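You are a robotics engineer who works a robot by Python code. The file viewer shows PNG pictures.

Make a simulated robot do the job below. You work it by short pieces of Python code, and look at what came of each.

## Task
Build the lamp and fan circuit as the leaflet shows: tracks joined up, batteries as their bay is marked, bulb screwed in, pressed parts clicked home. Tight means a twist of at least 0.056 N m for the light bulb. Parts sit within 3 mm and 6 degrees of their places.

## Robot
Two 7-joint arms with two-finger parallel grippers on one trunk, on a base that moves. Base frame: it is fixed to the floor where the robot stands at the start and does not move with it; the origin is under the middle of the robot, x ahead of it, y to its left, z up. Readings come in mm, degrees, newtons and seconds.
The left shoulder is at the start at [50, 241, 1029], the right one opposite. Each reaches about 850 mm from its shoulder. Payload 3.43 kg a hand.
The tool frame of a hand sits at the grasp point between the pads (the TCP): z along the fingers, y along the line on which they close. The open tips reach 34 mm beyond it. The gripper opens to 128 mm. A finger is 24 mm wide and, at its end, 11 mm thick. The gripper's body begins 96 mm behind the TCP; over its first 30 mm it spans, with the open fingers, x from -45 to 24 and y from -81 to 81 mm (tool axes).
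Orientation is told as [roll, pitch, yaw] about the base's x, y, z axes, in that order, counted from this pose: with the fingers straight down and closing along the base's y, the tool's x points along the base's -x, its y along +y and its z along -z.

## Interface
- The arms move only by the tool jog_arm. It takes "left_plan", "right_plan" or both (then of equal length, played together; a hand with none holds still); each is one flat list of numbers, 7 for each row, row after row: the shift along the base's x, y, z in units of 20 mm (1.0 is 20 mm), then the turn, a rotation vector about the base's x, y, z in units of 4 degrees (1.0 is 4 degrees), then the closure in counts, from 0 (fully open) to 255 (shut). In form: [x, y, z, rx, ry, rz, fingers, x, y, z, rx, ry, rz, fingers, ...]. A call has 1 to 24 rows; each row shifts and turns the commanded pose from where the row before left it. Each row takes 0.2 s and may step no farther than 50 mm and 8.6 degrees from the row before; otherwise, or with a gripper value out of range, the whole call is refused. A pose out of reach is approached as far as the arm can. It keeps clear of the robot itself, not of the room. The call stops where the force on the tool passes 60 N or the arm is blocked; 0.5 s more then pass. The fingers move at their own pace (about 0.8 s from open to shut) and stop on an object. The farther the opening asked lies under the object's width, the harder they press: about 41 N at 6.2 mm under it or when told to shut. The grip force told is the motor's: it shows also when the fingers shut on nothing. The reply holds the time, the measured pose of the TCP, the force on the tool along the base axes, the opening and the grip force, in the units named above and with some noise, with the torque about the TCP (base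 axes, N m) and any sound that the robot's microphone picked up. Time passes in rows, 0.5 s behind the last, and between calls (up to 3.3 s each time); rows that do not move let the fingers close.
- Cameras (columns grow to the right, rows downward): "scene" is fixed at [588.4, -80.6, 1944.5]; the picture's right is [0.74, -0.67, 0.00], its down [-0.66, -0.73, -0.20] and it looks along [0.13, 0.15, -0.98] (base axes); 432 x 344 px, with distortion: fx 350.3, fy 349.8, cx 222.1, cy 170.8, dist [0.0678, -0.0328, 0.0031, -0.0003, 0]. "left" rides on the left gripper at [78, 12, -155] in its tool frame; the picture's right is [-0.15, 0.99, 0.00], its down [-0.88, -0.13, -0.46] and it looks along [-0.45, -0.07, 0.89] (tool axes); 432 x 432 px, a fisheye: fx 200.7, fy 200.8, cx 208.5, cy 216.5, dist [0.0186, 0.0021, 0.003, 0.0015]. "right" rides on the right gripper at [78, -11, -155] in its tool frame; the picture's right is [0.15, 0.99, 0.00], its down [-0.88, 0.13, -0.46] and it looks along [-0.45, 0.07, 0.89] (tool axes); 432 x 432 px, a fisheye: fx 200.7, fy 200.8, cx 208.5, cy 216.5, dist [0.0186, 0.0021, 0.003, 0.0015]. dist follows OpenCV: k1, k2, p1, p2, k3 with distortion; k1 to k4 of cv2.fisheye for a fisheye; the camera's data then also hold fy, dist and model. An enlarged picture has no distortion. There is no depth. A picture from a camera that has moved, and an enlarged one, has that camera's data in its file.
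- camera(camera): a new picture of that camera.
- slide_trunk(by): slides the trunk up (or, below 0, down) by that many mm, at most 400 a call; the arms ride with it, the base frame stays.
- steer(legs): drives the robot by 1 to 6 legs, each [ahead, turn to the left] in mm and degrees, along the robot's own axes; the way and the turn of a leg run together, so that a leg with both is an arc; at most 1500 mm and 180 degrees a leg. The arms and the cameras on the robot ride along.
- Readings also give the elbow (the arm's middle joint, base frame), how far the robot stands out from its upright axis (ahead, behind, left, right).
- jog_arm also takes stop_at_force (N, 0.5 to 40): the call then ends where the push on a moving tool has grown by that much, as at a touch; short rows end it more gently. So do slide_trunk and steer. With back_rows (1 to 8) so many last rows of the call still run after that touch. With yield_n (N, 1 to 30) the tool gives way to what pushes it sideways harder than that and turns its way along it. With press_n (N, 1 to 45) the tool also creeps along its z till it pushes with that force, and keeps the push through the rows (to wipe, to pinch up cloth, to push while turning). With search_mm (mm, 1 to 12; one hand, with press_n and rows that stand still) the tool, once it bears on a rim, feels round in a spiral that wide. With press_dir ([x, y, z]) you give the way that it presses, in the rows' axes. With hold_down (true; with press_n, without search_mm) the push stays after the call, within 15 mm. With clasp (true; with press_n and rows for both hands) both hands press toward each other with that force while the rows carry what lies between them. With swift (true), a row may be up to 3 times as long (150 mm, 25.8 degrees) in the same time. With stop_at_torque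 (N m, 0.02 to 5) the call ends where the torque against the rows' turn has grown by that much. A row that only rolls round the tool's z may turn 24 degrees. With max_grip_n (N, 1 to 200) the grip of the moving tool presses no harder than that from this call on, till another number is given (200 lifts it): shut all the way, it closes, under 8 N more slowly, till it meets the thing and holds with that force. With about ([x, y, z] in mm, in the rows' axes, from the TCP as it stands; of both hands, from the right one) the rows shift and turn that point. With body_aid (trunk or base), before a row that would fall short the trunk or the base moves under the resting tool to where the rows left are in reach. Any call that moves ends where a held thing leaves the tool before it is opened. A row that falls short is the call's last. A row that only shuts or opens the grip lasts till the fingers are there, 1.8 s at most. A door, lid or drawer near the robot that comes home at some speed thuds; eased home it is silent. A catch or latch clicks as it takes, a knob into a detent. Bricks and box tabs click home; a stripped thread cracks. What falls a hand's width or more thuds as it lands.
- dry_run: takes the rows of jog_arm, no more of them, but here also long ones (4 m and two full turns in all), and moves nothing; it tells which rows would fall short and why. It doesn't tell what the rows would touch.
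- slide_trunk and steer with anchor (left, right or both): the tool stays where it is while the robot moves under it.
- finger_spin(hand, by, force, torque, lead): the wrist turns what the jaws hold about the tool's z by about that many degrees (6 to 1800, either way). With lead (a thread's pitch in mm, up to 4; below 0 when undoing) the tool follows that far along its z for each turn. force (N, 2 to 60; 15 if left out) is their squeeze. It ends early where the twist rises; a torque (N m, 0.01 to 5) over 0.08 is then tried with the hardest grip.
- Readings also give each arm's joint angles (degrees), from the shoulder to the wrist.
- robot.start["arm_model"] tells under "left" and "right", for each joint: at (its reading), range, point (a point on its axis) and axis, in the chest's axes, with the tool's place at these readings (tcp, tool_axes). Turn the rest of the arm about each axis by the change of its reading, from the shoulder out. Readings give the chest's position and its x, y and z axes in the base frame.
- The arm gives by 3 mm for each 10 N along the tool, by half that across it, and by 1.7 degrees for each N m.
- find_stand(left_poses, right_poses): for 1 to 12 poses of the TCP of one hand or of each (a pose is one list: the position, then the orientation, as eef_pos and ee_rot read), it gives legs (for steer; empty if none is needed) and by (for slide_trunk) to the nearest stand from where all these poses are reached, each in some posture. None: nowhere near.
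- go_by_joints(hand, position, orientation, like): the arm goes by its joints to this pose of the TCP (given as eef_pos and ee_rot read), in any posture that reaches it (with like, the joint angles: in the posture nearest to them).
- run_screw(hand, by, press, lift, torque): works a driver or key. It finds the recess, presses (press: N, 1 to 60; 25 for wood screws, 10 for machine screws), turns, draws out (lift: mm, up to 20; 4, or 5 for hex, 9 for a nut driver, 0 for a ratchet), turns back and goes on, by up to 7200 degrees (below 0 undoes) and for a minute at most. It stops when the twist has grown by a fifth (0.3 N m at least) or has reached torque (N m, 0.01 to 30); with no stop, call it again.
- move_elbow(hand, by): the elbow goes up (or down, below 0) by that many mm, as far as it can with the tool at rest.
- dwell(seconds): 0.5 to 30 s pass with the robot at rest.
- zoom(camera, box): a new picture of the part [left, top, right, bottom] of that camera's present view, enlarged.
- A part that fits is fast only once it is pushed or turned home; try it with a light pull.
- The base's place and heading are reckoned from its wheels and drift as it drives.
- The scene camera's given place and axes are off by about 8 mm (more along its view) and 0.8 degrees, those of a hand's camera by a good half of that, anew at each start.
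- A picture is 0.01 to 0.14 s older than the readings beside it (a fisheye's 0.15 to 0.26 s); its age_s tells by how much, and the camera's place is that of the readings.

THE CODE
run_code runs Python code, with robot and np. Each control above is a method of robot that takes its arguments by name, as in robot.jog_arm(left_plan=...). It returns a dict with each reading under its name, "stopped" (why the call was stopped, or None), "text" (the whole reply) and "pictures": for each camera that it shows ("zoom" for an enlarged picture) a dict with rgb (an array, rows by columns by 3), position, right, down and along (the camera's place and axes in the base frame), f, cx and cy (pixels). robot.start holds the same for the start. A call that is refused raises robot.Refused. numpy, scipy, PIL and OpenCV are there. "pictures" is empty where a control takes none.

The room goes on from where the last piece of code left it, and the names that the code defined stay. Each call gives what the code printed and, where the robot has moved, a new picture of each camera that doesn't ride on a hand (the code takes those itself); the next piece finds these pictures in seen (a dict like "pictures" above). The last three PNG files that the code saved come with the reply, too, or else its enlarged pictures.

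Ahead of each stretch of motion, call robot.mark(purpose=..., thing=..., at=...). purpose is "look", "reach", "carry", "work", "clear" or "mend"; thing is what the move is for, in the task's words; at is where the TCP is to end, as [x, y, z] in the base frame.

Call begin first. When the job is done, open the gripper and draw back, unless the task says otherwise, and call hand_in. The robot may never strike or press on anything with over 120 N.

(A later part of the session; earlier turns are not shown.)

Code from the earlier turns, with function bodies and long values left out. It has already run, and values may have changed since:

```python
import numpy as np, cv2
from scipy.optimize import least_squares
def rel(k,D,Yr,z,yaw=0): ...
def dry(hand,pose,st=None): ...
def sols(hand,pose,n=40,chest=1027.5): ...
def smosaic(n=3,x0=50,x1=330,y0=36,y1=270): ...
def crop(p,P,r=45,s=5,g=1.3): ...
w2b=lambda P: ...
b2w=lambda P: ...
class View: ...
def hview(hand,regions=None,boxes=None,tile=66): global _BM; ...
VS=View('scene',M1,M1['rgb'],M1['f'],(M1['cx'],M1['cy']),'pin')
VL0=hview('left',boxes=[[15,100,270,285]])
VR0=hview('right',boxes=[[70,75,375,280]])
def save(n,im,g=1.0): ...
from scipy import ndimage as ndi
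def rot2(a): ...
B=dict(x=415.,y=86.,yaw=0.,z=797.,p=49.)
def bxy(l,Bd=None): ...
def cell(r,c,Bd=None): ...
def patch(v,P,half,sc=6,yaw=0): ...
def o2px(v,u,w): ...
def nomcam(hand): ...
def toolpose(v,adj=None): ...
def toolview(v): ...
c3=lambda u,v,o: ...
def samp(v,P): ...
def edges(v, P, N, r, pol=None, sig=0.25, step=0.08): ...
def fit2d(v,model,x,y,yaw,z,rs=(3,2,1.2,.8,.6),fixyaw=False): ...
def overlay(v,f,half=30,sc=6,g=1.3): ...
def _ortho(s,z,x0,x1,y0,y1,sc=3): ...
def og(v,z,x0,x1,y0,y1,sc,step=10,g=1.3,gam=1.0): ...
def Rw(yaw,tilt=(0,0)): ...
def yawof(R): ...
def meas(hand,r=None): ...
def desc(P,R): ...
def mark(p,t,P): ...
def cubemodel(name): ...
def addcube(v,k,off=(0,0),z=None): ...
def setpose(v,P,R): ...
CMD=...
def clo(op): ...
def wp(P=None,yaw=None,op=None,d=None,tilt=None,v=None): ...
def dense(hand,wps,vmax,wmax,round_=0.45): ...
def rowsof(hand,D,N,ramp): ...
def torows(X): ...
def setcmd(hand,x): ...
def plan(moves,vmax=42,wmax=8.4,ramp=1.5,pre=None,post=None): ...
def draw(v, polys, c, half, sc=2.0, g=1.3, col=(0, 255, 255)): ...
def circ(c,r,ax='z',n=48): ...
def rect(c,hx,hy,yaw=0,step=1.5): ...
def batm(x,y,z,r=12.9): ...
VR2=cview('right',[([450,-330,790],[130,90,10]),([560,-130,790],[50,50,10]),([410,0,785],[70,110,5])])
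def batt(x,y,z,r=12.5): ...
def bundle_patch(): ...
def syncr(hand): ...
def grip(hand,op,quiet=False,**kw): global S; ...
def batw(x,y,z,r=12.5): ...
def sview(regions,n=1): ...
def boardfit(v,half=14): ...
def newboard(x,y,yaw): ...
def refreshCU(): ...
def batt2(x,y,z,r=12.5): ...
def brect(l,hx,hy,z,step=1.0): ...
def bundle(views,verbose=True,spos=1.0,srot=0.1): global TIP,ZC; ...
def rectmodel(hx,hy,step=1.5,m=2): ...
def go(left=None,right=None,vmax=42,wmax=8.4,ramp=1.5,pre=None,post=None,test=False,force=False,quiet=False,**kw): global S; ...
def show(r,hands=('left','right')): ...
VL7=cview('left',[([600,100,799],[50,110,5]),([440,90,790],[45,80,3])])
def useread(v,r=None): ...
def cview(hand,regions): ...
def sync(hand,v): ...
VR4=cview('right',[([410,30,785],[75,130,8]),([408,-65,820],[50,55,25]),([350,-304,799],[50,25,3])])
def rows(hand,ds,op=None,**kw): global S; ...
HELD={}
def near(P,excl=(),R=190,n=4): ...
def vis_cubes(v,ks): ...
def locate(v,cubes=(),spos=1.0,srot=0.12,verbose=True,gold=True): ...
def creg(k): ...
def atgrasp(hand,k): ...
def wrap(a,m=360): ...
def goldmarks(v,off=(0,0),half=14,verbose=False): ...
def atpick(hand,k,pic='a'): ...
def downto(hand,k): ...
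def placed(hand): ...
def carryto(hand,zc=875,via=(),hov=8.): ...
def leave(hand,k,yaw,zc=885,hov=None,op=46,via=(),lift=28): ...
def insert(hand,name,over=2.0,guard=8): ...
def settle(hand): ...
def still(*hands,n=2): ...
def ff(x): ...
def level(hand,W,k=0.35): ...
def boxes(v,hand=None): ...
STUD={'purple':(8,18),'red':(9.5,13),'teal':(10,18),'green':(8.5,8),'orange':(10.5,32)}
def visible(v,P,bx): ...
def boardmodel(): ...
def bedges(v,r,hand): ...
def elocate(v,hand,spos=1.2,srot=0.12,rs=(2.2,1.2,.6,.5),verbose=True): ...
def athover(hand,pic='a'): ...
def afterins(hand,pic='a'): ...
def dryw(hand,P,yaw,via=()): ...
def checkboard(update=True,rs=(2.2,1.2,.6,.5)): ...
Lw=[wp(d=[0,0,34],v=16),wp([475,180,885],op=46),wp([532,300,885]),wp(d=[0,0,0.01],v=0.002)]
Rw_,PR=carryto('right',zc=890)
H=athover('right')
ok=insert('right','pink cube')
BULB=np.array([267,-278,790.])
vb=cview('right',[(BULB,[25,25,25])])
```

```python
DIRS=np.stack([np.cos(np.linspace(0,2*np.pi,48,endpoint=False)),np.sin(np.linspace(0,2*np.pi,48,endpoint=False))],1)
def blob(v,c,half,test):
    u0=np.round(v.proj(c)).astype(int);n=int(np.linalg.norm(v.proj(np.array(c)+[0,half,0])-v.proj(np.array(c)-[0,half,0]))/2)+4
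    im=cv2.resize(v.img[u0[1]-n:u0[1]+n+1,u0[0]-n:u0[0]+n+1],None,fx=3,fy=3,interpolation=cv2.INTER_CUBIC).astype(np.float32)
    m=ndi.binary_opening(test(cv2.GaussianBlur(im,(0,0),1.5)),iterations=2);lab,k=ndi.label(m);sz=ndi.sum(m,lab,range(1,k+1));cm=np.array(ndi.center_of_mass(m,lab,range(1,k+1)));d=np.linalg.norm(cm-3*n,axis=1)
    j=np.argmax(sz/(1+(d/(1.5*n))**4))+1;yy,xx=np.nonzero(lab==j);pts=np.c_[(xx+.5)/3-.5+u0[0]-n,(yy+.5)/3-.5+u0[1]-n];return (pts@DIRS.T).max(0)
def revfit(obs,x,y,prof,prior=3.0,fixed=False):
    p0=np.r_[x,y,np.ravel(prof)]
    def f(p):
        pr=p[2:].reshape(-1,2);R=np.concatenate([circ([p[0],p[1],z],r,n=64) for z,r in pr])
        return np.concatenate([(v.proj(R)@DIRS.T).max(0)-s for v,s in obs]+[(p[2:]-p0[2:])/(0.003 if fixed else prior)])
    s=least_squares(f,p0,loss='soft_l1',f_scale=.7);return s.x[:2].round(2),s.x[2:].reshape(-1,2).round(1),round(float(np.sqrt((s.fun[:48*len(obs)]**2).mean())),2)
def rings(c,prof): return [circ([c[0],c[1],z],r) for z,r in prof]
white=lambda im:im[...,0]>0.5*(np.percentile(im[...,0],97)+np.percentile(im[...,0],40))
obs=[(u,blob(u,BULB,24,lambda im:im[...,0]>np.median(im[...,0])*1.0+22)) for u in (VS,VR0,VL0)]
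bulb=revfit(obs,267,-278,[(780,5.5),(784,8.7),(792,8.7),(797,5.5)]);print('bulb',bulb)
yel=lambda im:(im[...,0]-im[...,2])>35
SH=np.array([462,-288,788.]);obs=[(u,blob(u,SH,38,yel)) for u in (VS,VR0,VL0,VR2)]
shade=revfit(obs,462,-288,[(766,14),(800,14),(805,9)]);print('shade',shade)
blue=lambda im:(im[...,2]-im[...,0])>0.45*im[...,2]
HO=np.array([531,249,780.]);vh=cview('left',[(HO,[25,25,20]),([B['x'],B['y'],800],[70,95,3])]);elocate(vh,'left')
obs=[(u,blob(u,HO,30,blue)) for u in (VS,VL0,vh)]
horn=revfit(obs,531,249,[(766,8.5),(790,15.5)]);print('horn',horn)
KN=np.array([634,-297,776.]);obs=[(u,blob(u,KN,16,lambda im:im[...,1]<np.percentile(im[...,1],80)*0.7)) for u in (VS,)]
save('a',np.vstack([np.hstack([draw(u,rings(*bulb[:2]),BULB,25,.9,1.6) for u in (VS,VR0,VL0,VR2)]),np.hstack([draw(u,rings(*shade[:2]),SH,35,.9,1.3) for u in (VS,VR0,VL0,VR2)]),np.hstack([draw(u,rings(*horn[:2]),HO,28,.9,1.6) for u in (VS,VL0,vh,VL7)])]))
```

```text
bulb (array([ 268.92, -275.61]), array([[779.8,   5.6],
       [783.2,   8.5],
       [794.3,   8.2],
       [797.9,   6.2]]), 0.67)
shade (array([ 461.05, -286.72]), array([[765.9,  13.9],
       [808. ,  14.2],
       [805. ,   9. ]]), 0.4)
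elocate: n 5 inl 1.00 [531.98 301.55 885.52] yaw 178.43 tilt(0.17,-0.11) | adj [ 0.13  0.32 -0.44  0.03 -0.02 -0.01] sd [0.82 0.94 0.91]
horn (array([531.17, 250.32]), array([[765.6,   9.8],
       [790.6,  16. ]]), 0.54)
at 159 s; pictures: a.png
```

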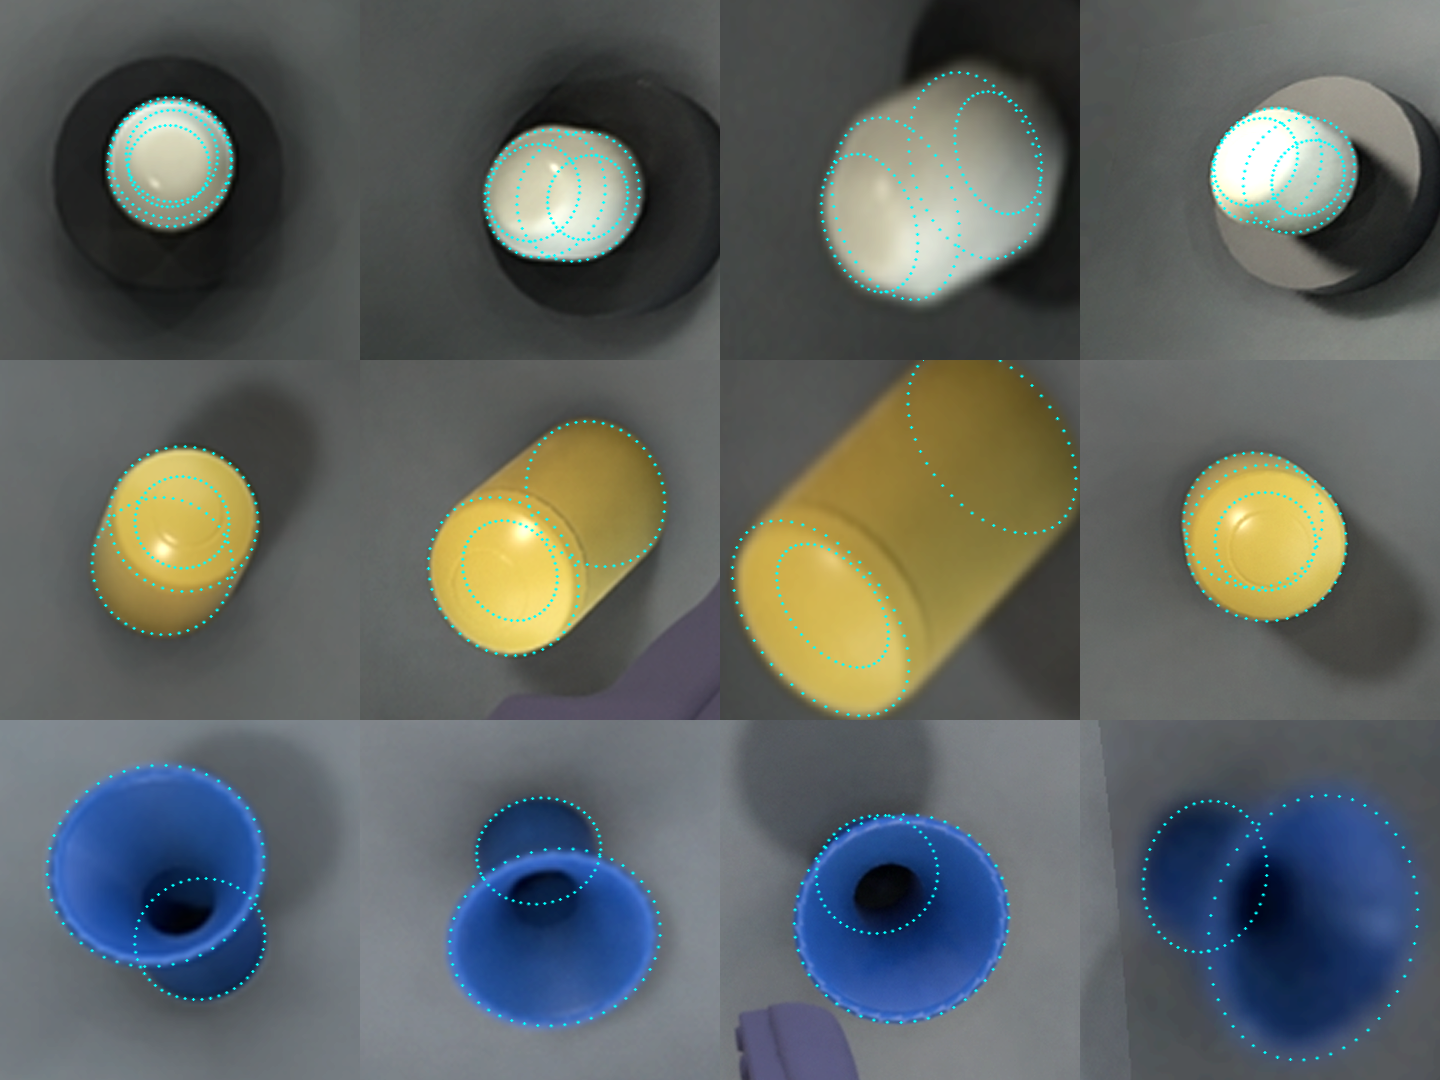

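```python
BULB=np.array([*bulb[0],790.]);PR=np.array([BULB[0],BULB[1],955.])
Rw_=[wp(d=[0,0,34],v=16),wp([450,45,890],op=34),wp([330,-190,945]),wp(PR)]
go(right=Rw_+[wp(PR-[0,0,41])],pre={'right':38},test=True)
mark('reach','light bulb',PR-[0,0,100])
r=go(right=Rw_,pre={'right':38})
S=robot.slide_trunk(by=-100,anchor='left');show(S);print(b2w(S['chest position']))
```

```text
16 rows: every row is in reach
t 163.2 stopped: None
  right [ 267.16 -276.77  953.9 ] yaw -91.20 tilt(0.00,0.10) F [-0.6  0.9 -0.7] M [0.05 0.01 0.03] open 34.0 grip 0.1 q [116.  79. -76. 138. -55. 112. -18.]
t 165.4 stopped: None
  left [532.08 299.61 885.8 ] yaw 178.40 tilt(0.19,-0.21) F [-0.1  0.2  0.5] M [-0.01 -0.02  0.  ] open 45.8 grip 0.1 q [110.  33. -89.  64. -80. 108.  26.]
  right [ 267.09 -275.88  855.5 ] yaw -91.20 tilt(-0.10,0.00) F [-0.4 -0.3 -0.9] M [0.   0.01 0.01] open 34.0 grip 0.0 q [119.  79. -78. 138. -54. 111. -18.]
[  2.70442406  -0.78491433 930.1       ]
at 165 s; pictures: scene
```

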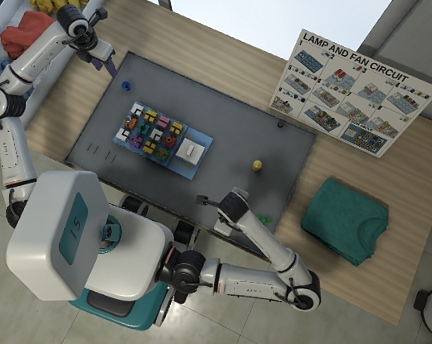

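```python
CMD['right']['P'][2]-=100
FAN=np.array([301,-381,775.])
vb=cview('right',[(BULB,[22,22,18]),(FAN,[32,32,12]),(SH,[20,20,25]),([B['x'],B['y'],800],[70,95,3])]);print(desc(*vb.read))
sb=blob(vb,BULB,20,lambda im:im[...,0]>np.median(im[...,0])*1.0+30)
fb=revfit([(vb,sb)],*bulb[0],bulb[1],fixed=True);print(fb)
save('a',np.hstack([draw(vb,rings(fb[0],bulb[1])+rings(fb[0],[(776.5,16),(765.6,16)]),BULB,25,1.6,1.4),draw(vb,[],FAN,40,1.6,1.4)]))
save('b',cv2.resize(vb.raw,None,fx=1.5,fy=1.5))
```

```text
[ 266.7  -276.01  855.  ] yaw -91.20 tilt(-0.07,-0.00)
(array([ 270.91, -277.12]), array([[779.8,   5.6],
       [783.2,   8.5],
       [794.3,   8.2],
       [797.9,   6.2]]), 10.14)
at 165 s; pictures: a.png, b.png
```

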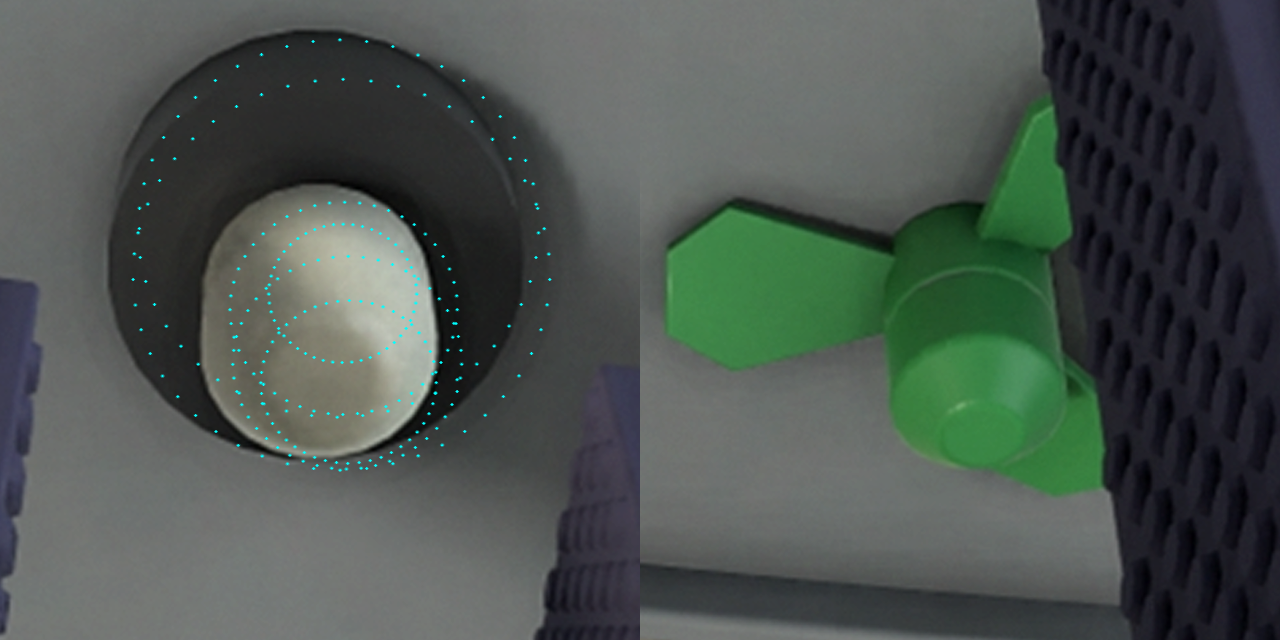

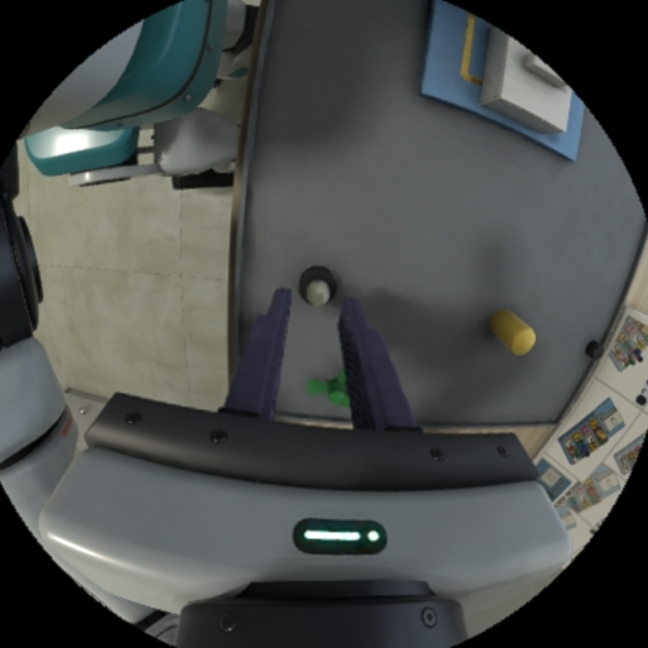

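```python
from scipy.spatial import ConvexHull
def hullpts(v,x,y,prof,idx=None,n=72,tilt=(0,0),z0=0):
    R=np.concatenate([circ([x+tilt[0]*(z-z0),y+tilt[1]*(z-z0),z],r,n=n) for z,r in prof]);U=v.proj(R)
    if idx is None:
        hv=ConvexHull(U).vertices;idx=[]
        for a,b_ in zip(hv,np.roll(hv,-1)):
            m=max(1,int(np.linalg.norm(U[a]-U[b_])/3))
            idx+=[(a,b_,(j+.5)/m) for j in range(m)]
        idx=np.array(idx)
    A,Bq=U[idx[:,0].astype(int)],U[idx[:,1].astype(int)];p=A+(Bq-A)*idx[:,2:];t=(Bq-A);t/=np.maximum(np.linalg.norm(t,axis=1,keepdims=True),1e-9)
    return p,t[:,::-1]*[1,-1],idx
def imedges(v,p,n,r,pol=0):
    t=np.arange(-r-3,r+3.01,.25);uv=(p[:,None]+n[:,None]*t[None,:,None]).astype(np.float32);im=cv2.remap(v.img,uv[...,0],uv[...,1],cv2.INTER_CUBIC).astype(np.float32)
    g=ndi.gaussian_filter1d(np.sqrt(im+4)*16,4,axis=1,order=1)*4;m=np.linalg.norm(g,axis=-1)
    if pol: m=np.where(g.sum(-1)*pol>0,m,0)
    m[:,np.abs(t)>r]=0;i=m.argmax(1);return t[i],m[np.arange(len(p)),i]
def silfit(views,x,y,prof,free=0.003,rs=(14,8,4,2.5,2),pol=0,mask=None,dz=0.003):
    prof=np.array(prof,float);p0=np.r_[x,y,0,prof.ravel()];p=p0.copy();un=lambda p:p[3:].reshape(-1,2)+[p[2],0]
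    for r in rs:
        obs=[]
        for v in views:
            q,n,idx=hullpts(v,p[0],p[1],un(p));d,s=imedges(v,q,n,r,pol);w=np.minimum(s/np.percentile(s,60),1)
            if mask: w=w*mask(v,q,n)
            obs.append((v,q+n*d[:,None],n,idx,w))
        f=lambda p:np.concatenate([((hullpts(v,p[0],p[1],un(p),idx)[0]-q)*n).sum(1)*w for v,q,n,idx,w in obs])
        ww=1
        for it in range(4):
            p=least_squares(lambda p:np.r_[f(p)*ww,p[2]/dz,(p[3:]-p0[3:])/free],p).x;e=f(p);ww=1/np.sqrt(1+(e/(r/4))**2)**1.5
    return p[:2].round(2),un(p).round(2),round(float((np.abs(e)<1).mean()),2)
fb=silfit([vb],268.9,-275.6,bulb[1],pol=-1,free=0.5);print(fb)
fh=silfit([vb],268.9,-275.6,[(765.6,16),(777,16)],pol=1,free=0.7);print(fh)
save('a',draw(vb,rings(fb[0],fb[1])+rings(fh[0],fh[1]),BULB,25,1.6,1.4))
```

```text
(array([ 268.74, -276.12]), array([[779.8 ,   5.6 ],
       [782.95,   8.52],
       [794.58,   8.5 ],
       [797.9 ,   6.2 ]]), 1.0)
(array([ 268.8 , -276.45]), array([[765.8 ,  15.94],
       [776.79,  15.92]]), 1.0)
at 165 s; pictures: a.png
```

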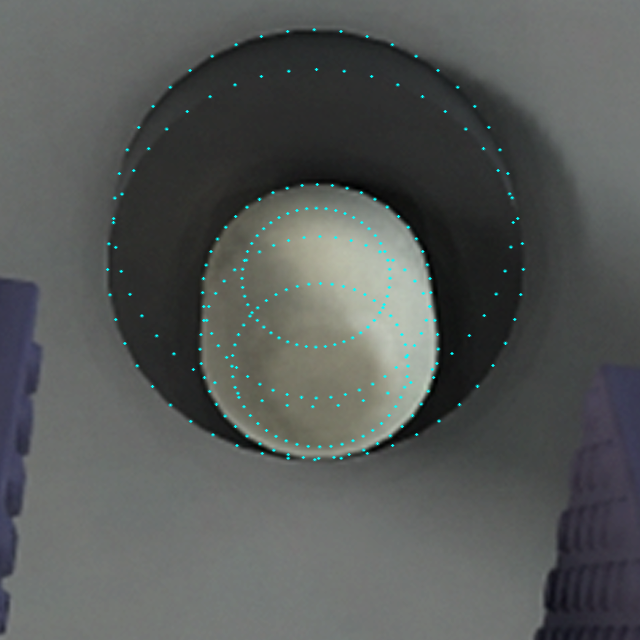

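```python
sync('right',vb);BP=fb[1].copy();PR=np.array([268.75,-276.15,816.]);mark('reach','light bulb',PR)
r=go(right=[wp(PR+[0,0,22],v=12,tilt=(0,0)),wp(PR,v=12)])
r=grip('right',0,max_grip_n=15)
vb2=cview('right',[(BULB,[22,22,18]),(SH,[20,20,25])]);P,R=vb2.read;print(desc(P,R))
def nofing(v,q,n):
    tv=toolview(v) if v.kind=='fish' and not getattr(v,'istool',0) else v
    o=S[v.cam+'_opening']/2;ok=np.ones(len(q))
    for sg in(-1,1):
        c=np.array([[x,sg*y,z] for x in(-12,12) for y in(o-.8,o+20) for z in(-60,34.5)]);U=tv.proj(c);hl=U[ConvexHull(U).vertices].astype(np.float32)
        ok*=np.array([cv2.pointPolygonTest(hl,(float(a),float(b_)),True)<-2 for a,b_ in q])
    return ok
f2=silfit([vb2],268.75,-276.15,BP,pol=-1,mask=nofing);print(f2);print('in hand',R.T@(np.r_[f2[0],790]-P))
save('a',draw(vb2,rings(*f2[:2]),BULB,25,1.4,1.4))
```

```text
t 166.8 stopped: None
  right [ 267.81 -276.5   816.  ] yaw -91.20 tilt(-0.10,0.00) F [ 0.6 -0.7  0.2] M [ 0.01 -0.    0.01] open 34.0 grip 0.1 q [114.  82. -81. 142. -62. 106. -20.]
t 168.9 stopped: None
  right [ 267.77 -276.59  816.1 ] yaw -91.30 tilt(-0.10,0.00) F [ 0.  0. -0.] M [-0.01  0.02  0.01] open 15.8 grip 12.5 q [114.  82. -81. 142. -62. 106. -20.]
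[ 268.66 -277.08  816.11] yaw -91.23 tilt(-0.09,-0.01)
(array([ 268.45, -276.95]), array([[779.8 ,   5.6 ],
       [782.95,   8.52],
       [794.58,   8.5 ],
       [797.9 ,   6.2 ]]), 1.0)
in hand [ 0.12901412 -0.17275478 26.11080182]
at 169 s; pictures: scene, a.png
```

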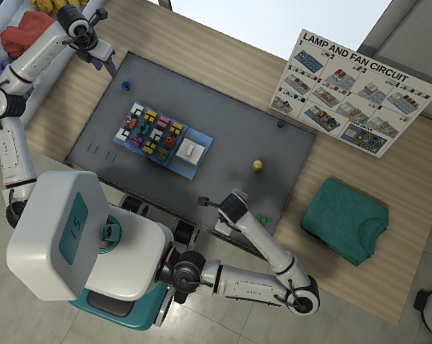

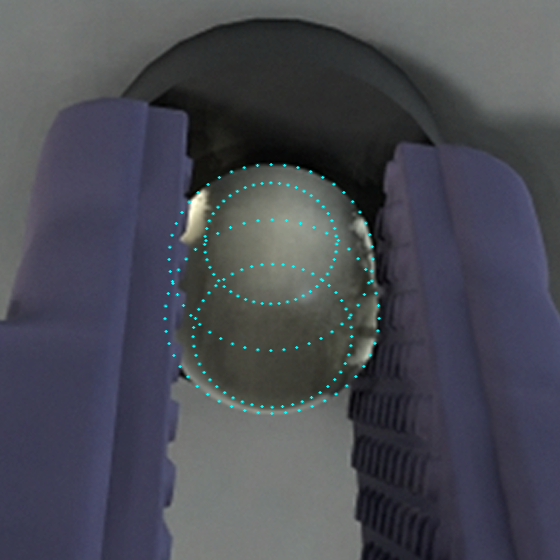

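```python
HELD['right']=dict(p=np.array([0.1,-0.15,50.5]),box=([0,0,34],[9,9,17]))
BPT=np.array([[816.1-z,r_] for z,r_ in BP])   # bulb profile in the tool frame
Ph=np.r_[cell(1,0),882.];mark('carry','light bulb',Ph)
S=robot.slide_trunk(by=100,anchor='left');show(S);CMD['right']['P']=np.array([268.3,-276.8,916.])
r=go(right=[wp([Ph[0]-3,Ph[1]-6,903]),wp(Ph,v=16)],post=still('right'))
v=cview('right',[([B['x'],B['y'],790],[70,95,3]),(Ph-[0,0,45],[25,25,25])]);P,R=elocate(v,'right');VB3=v
def circmodel(rs_,pols,n=60):
    a=np.linspace(0,2*np.pi,n,endpoint=False);N=np.stack([np.cos(a),np.sin(a)],1)
    return np.concatenate([N*r_ for r_ in rs_]),np.tile(N,(len(rs_),1)),np.repeat(pols,n),np.repeat(np.arange(len(rs_)),n)
save('a',draw(v,[circ([*cell(1,0),823],8.3),circ([*cell(1,0),823],5.2),v.eP],np.r_[cell(1,0),825],35,2))
```

```text
t 171.2 stopped: None
  left [530.69 299.64 884.2 ] yaw 178.40 tilt(0.19,-0.21) F [0.4 0.9 0. ] M [ 0.    0.01 -0.02] open 45.8 grip 0.2 q [101.  38. -91.  74. -83.  98.  30.]
  right [ 268.37 -276.19  915.1 ] yaw -91.30 tilt(-0.10,0.10) F [-0.6  0.4 -0.2] M [-0.01 -0.02  0.02] open 15.8 grip 12.3 q [115.  82. -82. 142. -62. 106. -20.]
t 173.8 stopped: None
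  right [408.99  16.87 881.9 ] yaw -91.30 tilt(-0.10,0.00) F [ 0.4 -0.  -0.3] M [0.02 0.01 0.05] open 15.8 grip 12.6 q [105.  16. -91.  98. -75.  91.  -3.]
elocate: n 370 inl 1.00 [409.48  17.18 880.81] yaw -91.32 tilt(-0.15,-0.10) | adj [ 0.35  1.19 -0.67 -0.06  0.04 -0.04] sd [0.38 0.31 0.08]
at 174 s; pictures: scene, a.png
```

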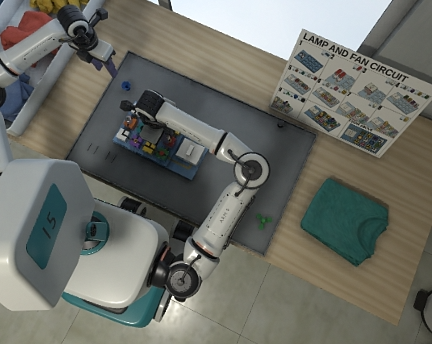

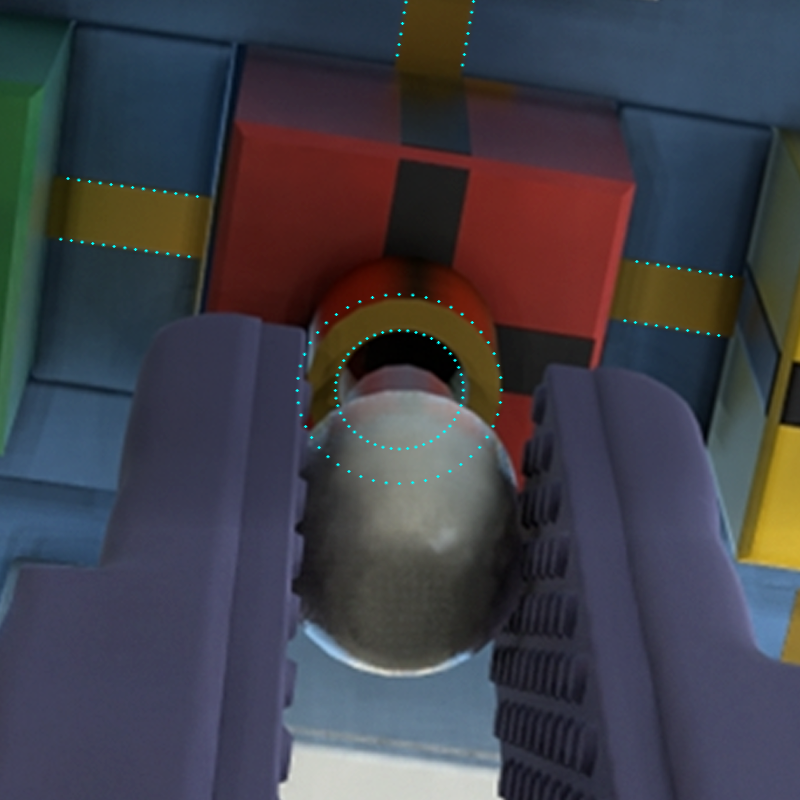

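```python
def arcmodel(v,c,rs_,pols,ang):
    a=np.radians(ang);N=np.stack([np.cos(a),np.sin(a)],1)
    return np.concatenate([N*r_ for r_ in rs_]),np.tile(N,(len(rs_),1)),np.repeat(pols,len(a)),np.repeat(np.arange(len(rs_)),len(a))
tc=cell(1,0)
for z in (822,823,824):
    f=fit2d(v,arcmodel(v,tc,[5.2,8.0],[1,0],np.arange(10,171,4.)),tc[0],tc[1],0,z,rs=(1,.6,.4),fixyaw=True);print(z,np.round([f['x']-tc[0],f['y']-tc[1]],2),f['dw'],f['inl'])
Pm,Nm,pol,typ=cubemodel('red');W_=np.c_[Pm@rot2(B['yaw']).T+tc,np.full(len(Pm),B['z']+22)];keep=(Pm[:,1]>6)|((Pm[:,0]>10)&(Pm[:,1]>-4))
f=fit2d(v,(Pm[keep],Nm[keep],pol[keep],typ[keep]),tc[0],tc[1],B['yaw'],B['z']+22,rs=(1,.6,.5));print('cube',np.round([f['x']-tc[0],f['y']-tc[1],f['yaw']],2),f['dw'],f['inl'])
tv=toolview(v);tv.istool=1
def m2(u,q,n): return nofing(u,q,n)*(n[:,1]>-0.5)
g=silfit([tv],0.1,-0.15,BPT,mask=m2,rs=(5,3,2));print(g)
save('a',draw(tv,rings(g[0],BPT)+rings(g[0],[(50.3,4.6)]),[0,0,36],18,2,1.5))
```

```text
822 [ 0.39 -0.39] [0. 0.] 0.87
823 [ 0.34 -0.01] [-0.01 -0.02] 0.88
824 [0.28 0.37] [-0.02 -0.05] 0.88
cube [ 0.39 -0.11 -2.01] [0.04 0.05 0.08] 0.73
(array([ 0.35, -0.64]), array([[36.3 ,  5.6 ],
       [33.15,  8.52],
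       [21.52,  8.5 ],
       [18.2 ,  6.2 ]]), 0.96)
at 174 s; pictures: a.png
```

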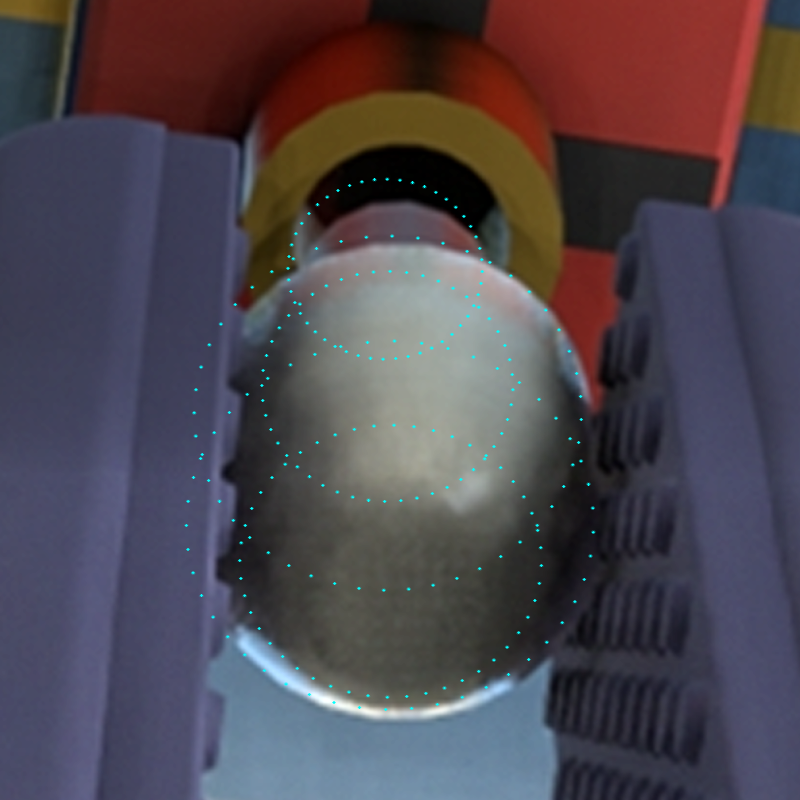

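```python
sync('right',v);P0=CMD['right']['P'].copy();Pt=P0+[0.55,-1.2,-21];mark('carry','light bulb',Pt+[0,0,6])
r=go(right=[wp([Pt[0],Pt[1],P0[2]-5],v=3.5),wp(Pt,v=2.2)],ramp=0.5,stop_at_force=3)
v=cview('right',[([B['x'],B['y'],790],[70,95,3]),([*tc,830],[25,25,25])]);P,R=elocate(v,'right');VB4=v
print('axis',(P+R@[0,-.15,47]).round(2),'socket',tc+[.36,-.06])
save('a',draw(v,[circ([tc[0]+.36,tc[1]-.06,823],8.0)],np.r_[tc,828],22,1.6,1.5))
```

```text
t 176.1 stopped: stopped in row 9 (right hand): the force on the tool changed by as much as was asked; the commanded pose now lies on the row's line, as far along as the tool got
  right [410.23  16.47 866.7 ] yaw -91.30 tilt(-0.10,0.00) F [ 0.2 -0.1 -0.4] M [-0.01  0.    0.  ] open 15.8 grip 12.2 q [104.  17. -92.  98. -77.  90.  -3.]
elocate: n 356 inl 1.00 [410.23  15.98 866.86] yaw -91.31 tilt(-0.14,-0.06) | adj [ 0.99  0.43 -0.31 -0.06  0.05  0.01] sd [0.35 0.29 0.07]
axis [409.96  15.93 819.86] socket [409.7874727   15.80673887]
at 176 s; pictures: scene, a.png
```

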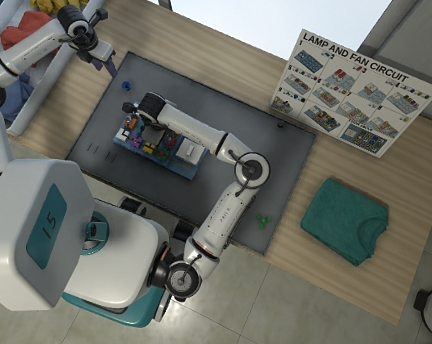

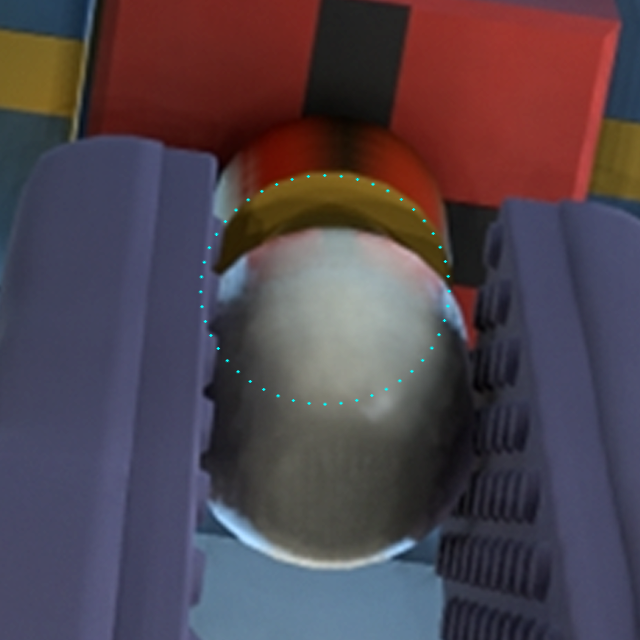

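```python
mark('work','light bulb',[410.2,16,862])
S=robot.finger_spin(hand='right',by=360,force=14,torque=0.075,lead=1.8);show(S,['right'])
def bulbz(pic='a'):
    v=cview('right',[([B['x'],B['y'],790],[70,95,3]),([*tc,830],[25,25,25])]);P,R=elocate(v,'right')
    f=silfit([v],tc[0]+.36,tc[1]-.06,BP+[49,0],mask=nofing,dz=5,free=.003,rs=(14,8,4,2.5,2));print('bulb',f[0],'top z',f[1][-1,0],f[2])
    save(pic,draw(v,rings(*f[:2])+[circ([tc[0]+.36,tc[1]-.06,823],8.0)],np.r_[tc,830],25,1.4,1.5));return v
HELD['right']={}
v=bulbz()
```

```text
t 194.0 stopped: None
  right [411.39  14.8  864.1 ] yaw 88.70 tilt(-0.30,-0.09) F [-0.5  0.   0.4] M [ 0.01 -0.02  0.  ] open 25.9 grip 0.0 q [ 119.   14. -111.   98.  -62.   74.  171.]
   fingers rolled : 360.0
   strokes : 3
elocate: n 47 inl 0.96 [408.3   14.63 864.99] yaw 88.75 tilt(-0.38,-0.07) | adj [-1.95 -0.43  0.37  0.    0.09  0.01] sd [0.5  0.34 0.54]
bulb [407.5   15.47] top z 847.4 0.97
at 194 s; pictures: scene, a.png
```

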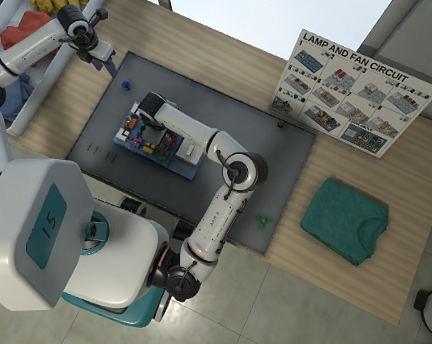

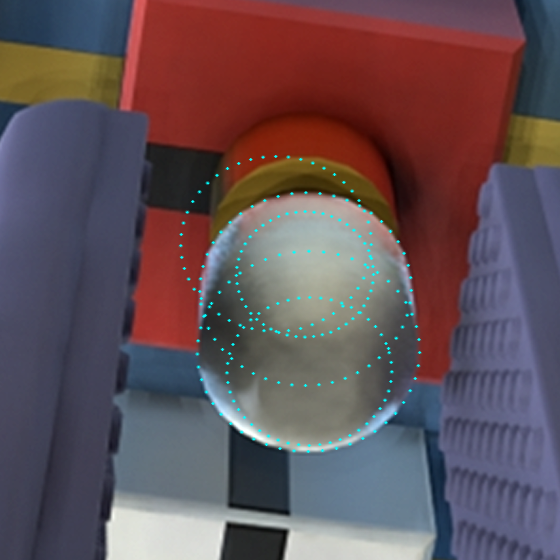

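```python
print(S['text'][-400:])
vs=checkboard(rs=(3,2,1.2,.6,.5));tc=cell(1,0)
def bulbz(pic='a'):
    v=cview('right',[([*tc,830],[30,30,25])]);P,R=v.read;a0=yawof(R)+180
    f0=fit2d(v,arcmodel(v,tc,[8.0],[0],a0+np.arange(-70,71,3.)),tc[0]+.36,tc[1],0,823,rs=(3,1.5,.8,.5),fixyaw=True)
    f=silfit([v],f0['x'],f0['y'],BP+[P[2]-816.1,0],mask=nofing,rs=(14,8,4,2.5,2));d=(f[0]-[f0['x'],f0['y']])@(R[:2,0])
    o=v.pose()[0];sl=np.linalg.norm(o[:2]-f[0])/(o[2]-f[1][-1,0]+8)
    print(desc(P,R),'socket',np.round([f0['x'],f0['y']],2),f0['inl'],'bulb',f[0],f[2],'-> top z %.2f'%(f[1][-1,0]-d/sl),'| socket in tool',(R.T@(np.array([f0['x'],f0['y'],823])-P)).round(2))
    save(pic,draw(v,rings(*f[:2])+[circ([f0['x'],f0['y'],823],8.0)],np.r_[tc,830],25,1.4,1.5));return v
v=bulbz()
```

```text
t_finger_force: 0.0
right_joint angles: [119.4, 13.7, -111.1, 98.3, -62.3, 74.3, 171.4]
right_elbow: [737.5, -3.5, 1176.6]
trunk travel left (down, up): [-201.0, 200.0]
robot x, y, heading: [319.7, 117.2, 27.2]
stands out: [652.0, 280.0, 479.0, 356.0]
chest position: [318.0, 117.1, 1030.5]
chest axes: [[0.8905, 0.4551, 0.0], [-0.4551, 0.8905, 0.0], [0.0, 0.0, 1.0]]
fingers rolled: 360.0
strokes: 3
board [411.29  90.78  -1.5 ] n 166 inl 0.81 was [411.43  90.84  -1.53]
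[410.51  15.06 864.6 ] yaw 88.74 tilt(-0.29,-0.07) socket [408.81  19.08] 0.74 bulb [409.72  16.15] 0.99 -> top z 840.17 | socket in tool [-4.04  1.58 41.6 ]
at 194 s; pictures: a.png
```

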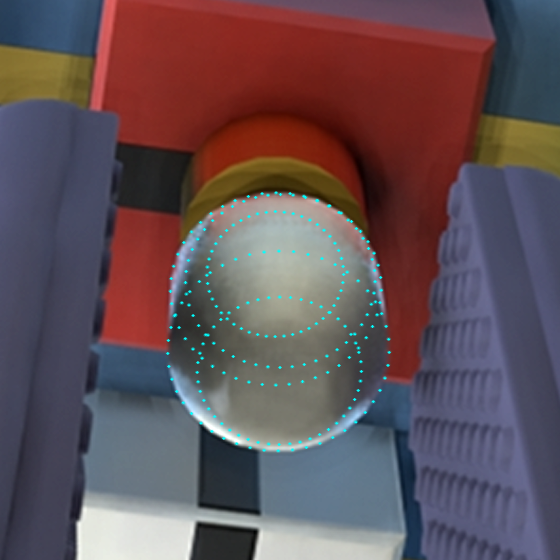

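```python
S=robot.finger_spin(hand='right',by=1440,force=14,torque=0.075,lead=1.8);show(S,['right'])
def bulbz(pic='a'):
    v=cview('right',[([*tc,830],[30,30,25])]);P,R=v.read;a0=yawof(R)+180
    f=silfit([v],tc[0]+.36,tc[1],BP+[P[2]-816.1,0],mask=nofing,rs=(14,8,4,2.5,2))
    f0=fit2d(v,arcmodel(v,tc,[8.0],[0],a0+np.arange(-50,51,3.)),f[0][0],f[0][1],0,823,rs=(1,.8,.5),fixyaw=True);d=(f[0]-[f0['x'],f0['y']])@(R[:2,0])
    o=v.pose()[0];sl=np.linalg.norm(o[:2]-f[0])/(o[2]-f[1][-1,0]+8)
    print(desc(P,R),'socket',np.round([f0['x'],f0['y']],2),f0['inl'],'bulb',f[0],f[2],'-> top z %.2f'%(f[1][-1,0]-d/sl))
    save(pic,draw(v,rings(*f[:2])+[circ([f0['x'],f0['y'],823],8.0)],np.r_[tc,830],25,1.4,1.5));return v
v=bulbz()
```

```text
t 247.4 stopped: the twist at the wrist rose to the torque asked for
  right [410.2   15.07 862.1 ] yaw 148.50 tilt(-0.55,-0.13) F [-0.  -0.1  0.1] M [-0.   -0.01  0.  ] open 25.7 grip 0.1 q [ 117.   14. -109.   98.  -65.   76.  113.]
   fingers rolled : 682.0
   strokes : 6
[409.67  15.41 861.41] yaw 148.41 tilt(-0.60,-0.09) socket [409.49  16.76] 0.35 bulb [409.56  15.38] 1.0 -> top z 841.55
at 247 s; pictures: scene, a.png
```

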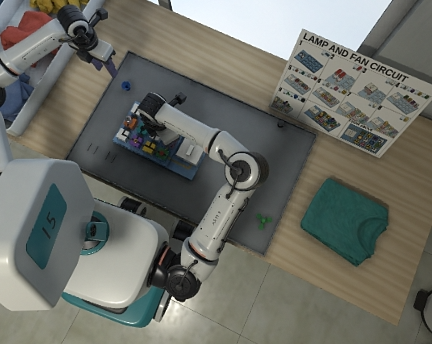

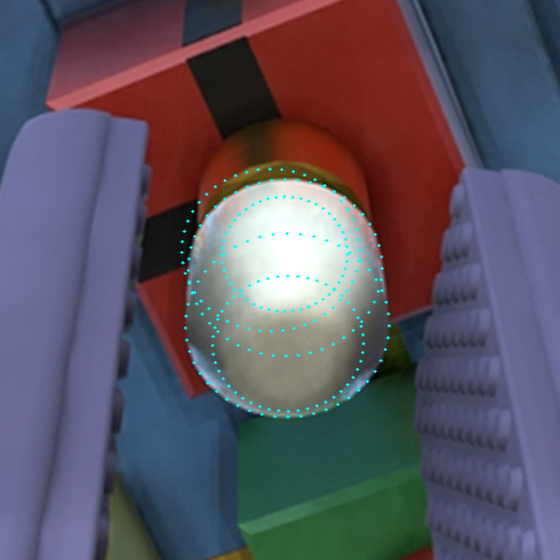

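```python
P,R=v.read;CMD['right'].update(P=P.copy(),yaw=yawof(R)-360,tilt=np.degrees([R[1,2],-R[0,2]]),op=25.7)
STUD['red']=(9.5,33)
SH=np.array([*shade[0],788.]);PR=np.array([SH[0],SH[1],866.])
Rw_=[wp(d=[0,0,30],v=16,op=30),wp([412,0,902],op=42),wp([PR[0]-1,PR[1]+10,892],yaw=-182,tilt=(0,0)),wp(PR,v=16)]
mark('reach','lamp shade',PR)
r=go(right=Rw_,post=still('right'),max_grip_n=30)
KN=np.array([634,-297,776.])
vs1=cview('right',[(SH,[20,20,25]),(KN,[18,18,12]),(FAN,[32,32,12])]);print(desc(*vs1.read))
SP=np.array([[765.6,14.],[807,14.],[809.5,9]])
fs=silfit([vs1],*shade[0],SP,mask=nofing,free=.5);print(fs)
save('a',np.hstack([draw(vs1,rings(*fs[:2]),SH,32,1.2,1.2),draw(vs1,[],KN,25,1.2,1.8),draw(vs1,[],FAN,36,1.2,1.5)]))
```

```text
t 250.5 stopped: None
  right [ 462.34 -286.57  866.8 ] yaw 178.10 tilt(-0.09,0.20) F [ 0.2 -0.1  0. ] M [ 0.01 -0.02 -0.01] open 42.5 grip 0.1 q [ 119.   62. -113.  106.  -76.   89.   48.]
[ 460.95 -286.24  866.72] yaw 178.03 tilt(-0.07,0.17)
(array([ 460.96, -287.32]), array([[765.69,  14.47],
       [806.93,  14.12],
       [809.5 ,   9.  ]]), 0.85)
at 251 s; pictures: scene, a.png
```

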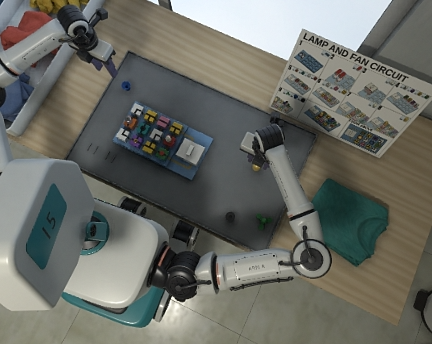

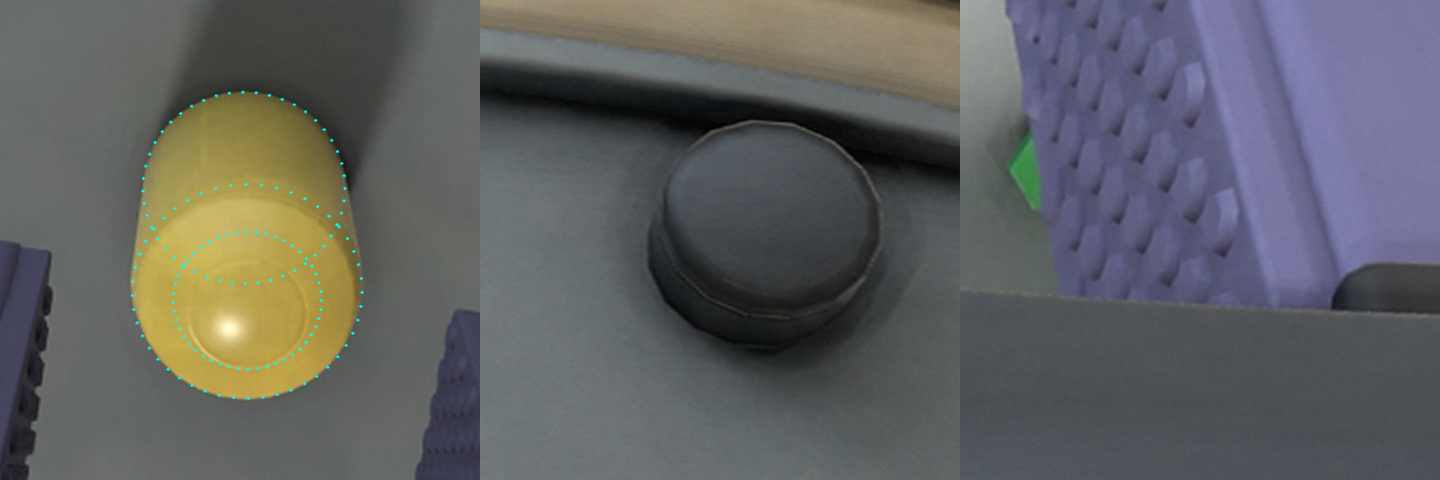

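```python
sync('right',vs1);PR=np.array([*fs[0],819.]);mark('reach','lamp shade',PR)
r=go(right=[wp(PR+[0,0,30],v=14),wp(PR,v=14)],post={'right':[0]})
assert 25<r['right_opening']<30
v=cview('right',[(SH,[20,20,25])]);P,R=v.read
f2=silfit([v],*fs[0],fs[1],mask=nofing,rs=(10,6,3,2));ih=R.T@(np.r_[f2[0],765.6]-P);print(desc(P,R),f2[0],f2[2],'bottom in hand',ih)
SPT=np.array([[P[2]-z,r_] for z,r_ in fs[1]]);HELD['right']=dict(p=ih,box=([0,0,ih[2]-22],[14.5,14.5,23]));sync('right',v)
Ph=np.r_[tc+[.3,0],851+ih[2]];mark('carry','lamp shade',Ph)
r=go(right=[wp(d=[0,0,30],v=24),wp([455,-260,890]),wp([Ph[0]+2,Ph[1]-12,915]),wp(Ph,v=14)],post=still('right'))
v=cview('right',[([B['x'],B['y'],790],[70,95,3]),(Ph-[0,0,50],[25,25,40])]);P,R=elocate(v,'right');VSH=v
tv=toolview(v);tv.istool=1;g=silfit([tv],ih[0],ih[1],SPT,mask=nofing,rs=(4,3,2));print(g[0],g[2])
bot=P+R@[g[0][0],g[0][1],ih[2]];print('shade bottom',bot.round(2),'socket',tc+[.3,0])
save('a',draw(v,[v.eP,circ(bot,14.3),rect(np.r_[tc+[.3,0],B['z']+22],16.8,16.8,B['yaw'])],np.r_[tc,830],55,2))
```

```text
t 252.9 stopped: None
  right [ 462.49 -288.04  818.4 ] yaw 178.10 tilt(-0.20,0.11) F [-0.8  0.2 -0.4] M [-0.01  0.01 -0.01] open 28.1 grip 22.7 q [ 114.   63. -115.  107.  -81.   83.   48.]
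[ 461.92 -287.49  818.39] yaw 178.01 tilt(-0.21,0.12) [ 461.5  -287.13] 0.94 bottom in hand [-0.23911951 -0.23608386 52.79612716]
t 255.9 stopped: None
  right [410.44  15.41 904.9 ] yaw 178.10 tilt(-0.20,0.11) F [-0.2  0.3  0.1] M [-0.01 -0.02 -0.01] open 28.2 grip 24.6 q [ 118.   15. -103.   96.  -63.   82.   83.]
elocate: n 218 inl 1.00 [409.54  16.34 905.2 ] yaw 177.94 tilt(-0.11,0.14) | adj [ 0.99  0.38  0.19  0.04 -0.08 -0.14] sd [0.4  0.42 0.26]
[-0.22 -0.15] 0.86
shade bottom [409.22  16.62 852.41] socket [409.7274727   15.86673887]
at 256 s; pictures: scene, a.png
```

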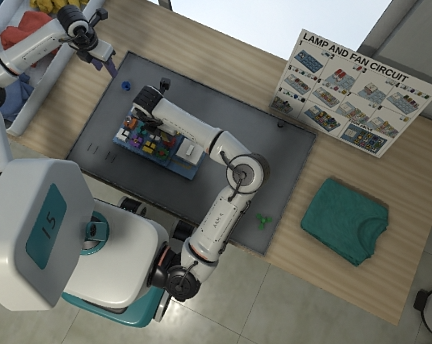

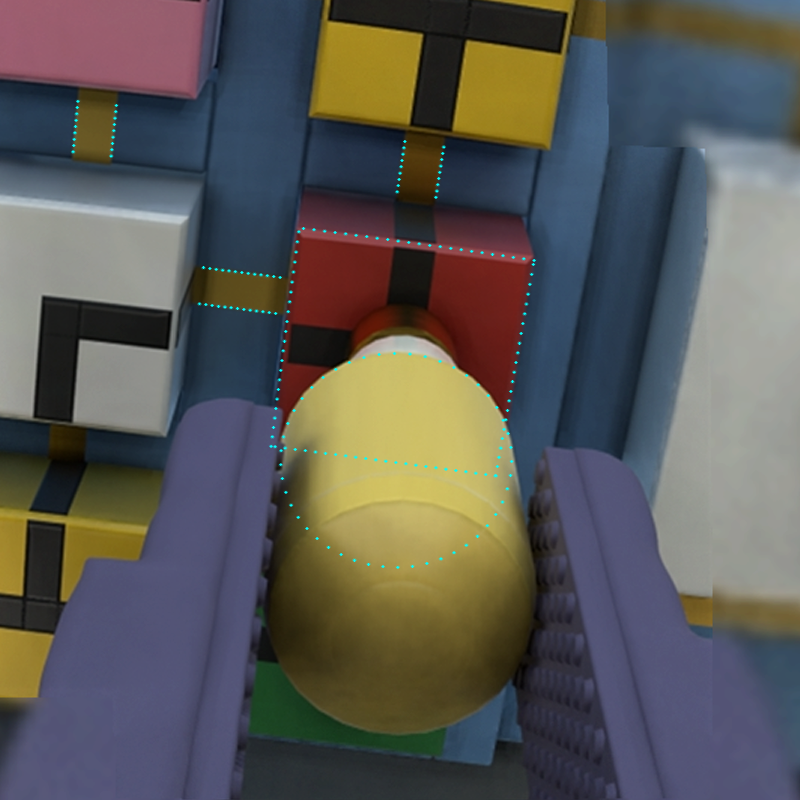

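```python
sync('right',v);P0=CMD['right']['P'].copy();Pt=P0+[0.2,-0.7,-40.8];mark('carry','lamp shade',Pt)
r=go(right=[wp([Pt[0],Pt[1],P0[2]-5]),wp(Pt-[0,0,3])],vmax=5,ramp=0.5,stop_at_force=8);print(Pt)
```

```text
t 258.7 stopped: stopped in row 10 (right hand): the force on the tool changed by as much as was asked; the commanded pose now lies on the row's line, as far along as the tool got
  right [409.92  14.65 864.5 ] yaw 178.10 tilt(-0.10,0.10) F [ 0.1 -0.5  1.5] M [-0.04 -0.   -0.04] open 28.2 grip 24.8 q [ 115.   15. -106.   99.  -67.   78.   85.]
   heard : snap
[409.73878227  15.63500974 864.4010367 ]
at 259 s; pictures: scene
```

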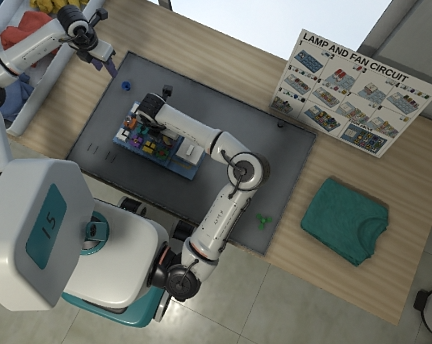

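```python
def pulltest(hand,name,c,dz=3.):
    reg=[([*c,825],[28,28,22])];v0=cview(hand,reg);P=CMD[hand]['P'];mark('work',name,P+[0,0,dz])
    r=rows(hand,[[0,0,dz/2],[0,0,dz/2],[0,0,0],[0,0,0]]);v1=cview(hand,reg)
    t0,t1=toolview(v0),toolview(v1);P_,R_=v0.read;ct=R_.T@(np.array([*c,815])-P_)
    a_,b_=draw(t0,[],ct,36,1.3,1.3),draw(t1,[],ct,36,1.3,1.3)
    g=lambda x:cv2.GaussianBlur(x.astype(np.float32),(0,0),1.2);ga,gb=g(a_),g(b_);gb*=ga.mean()/gb.mean()
    save('a',np.hstack([a_,b_,(np.abs(ga-gb)*4).clip(0,255)]));return r
r=pulltest('right','lamp shade',tc)
```

```text
t 259.5 stopped: None
  right [409.98  15.06 867.4 ] yaw 178.10 tilt(-0.20,0.11) F [ 0.2 -0.4 -0.1] M [-0.03  0.01 -0.04] open 28.2 grip 24.4 q [ 115.   15. -106.   99.  -67.   79.   85.]
at 260 s; pictures: scene, a.png
```

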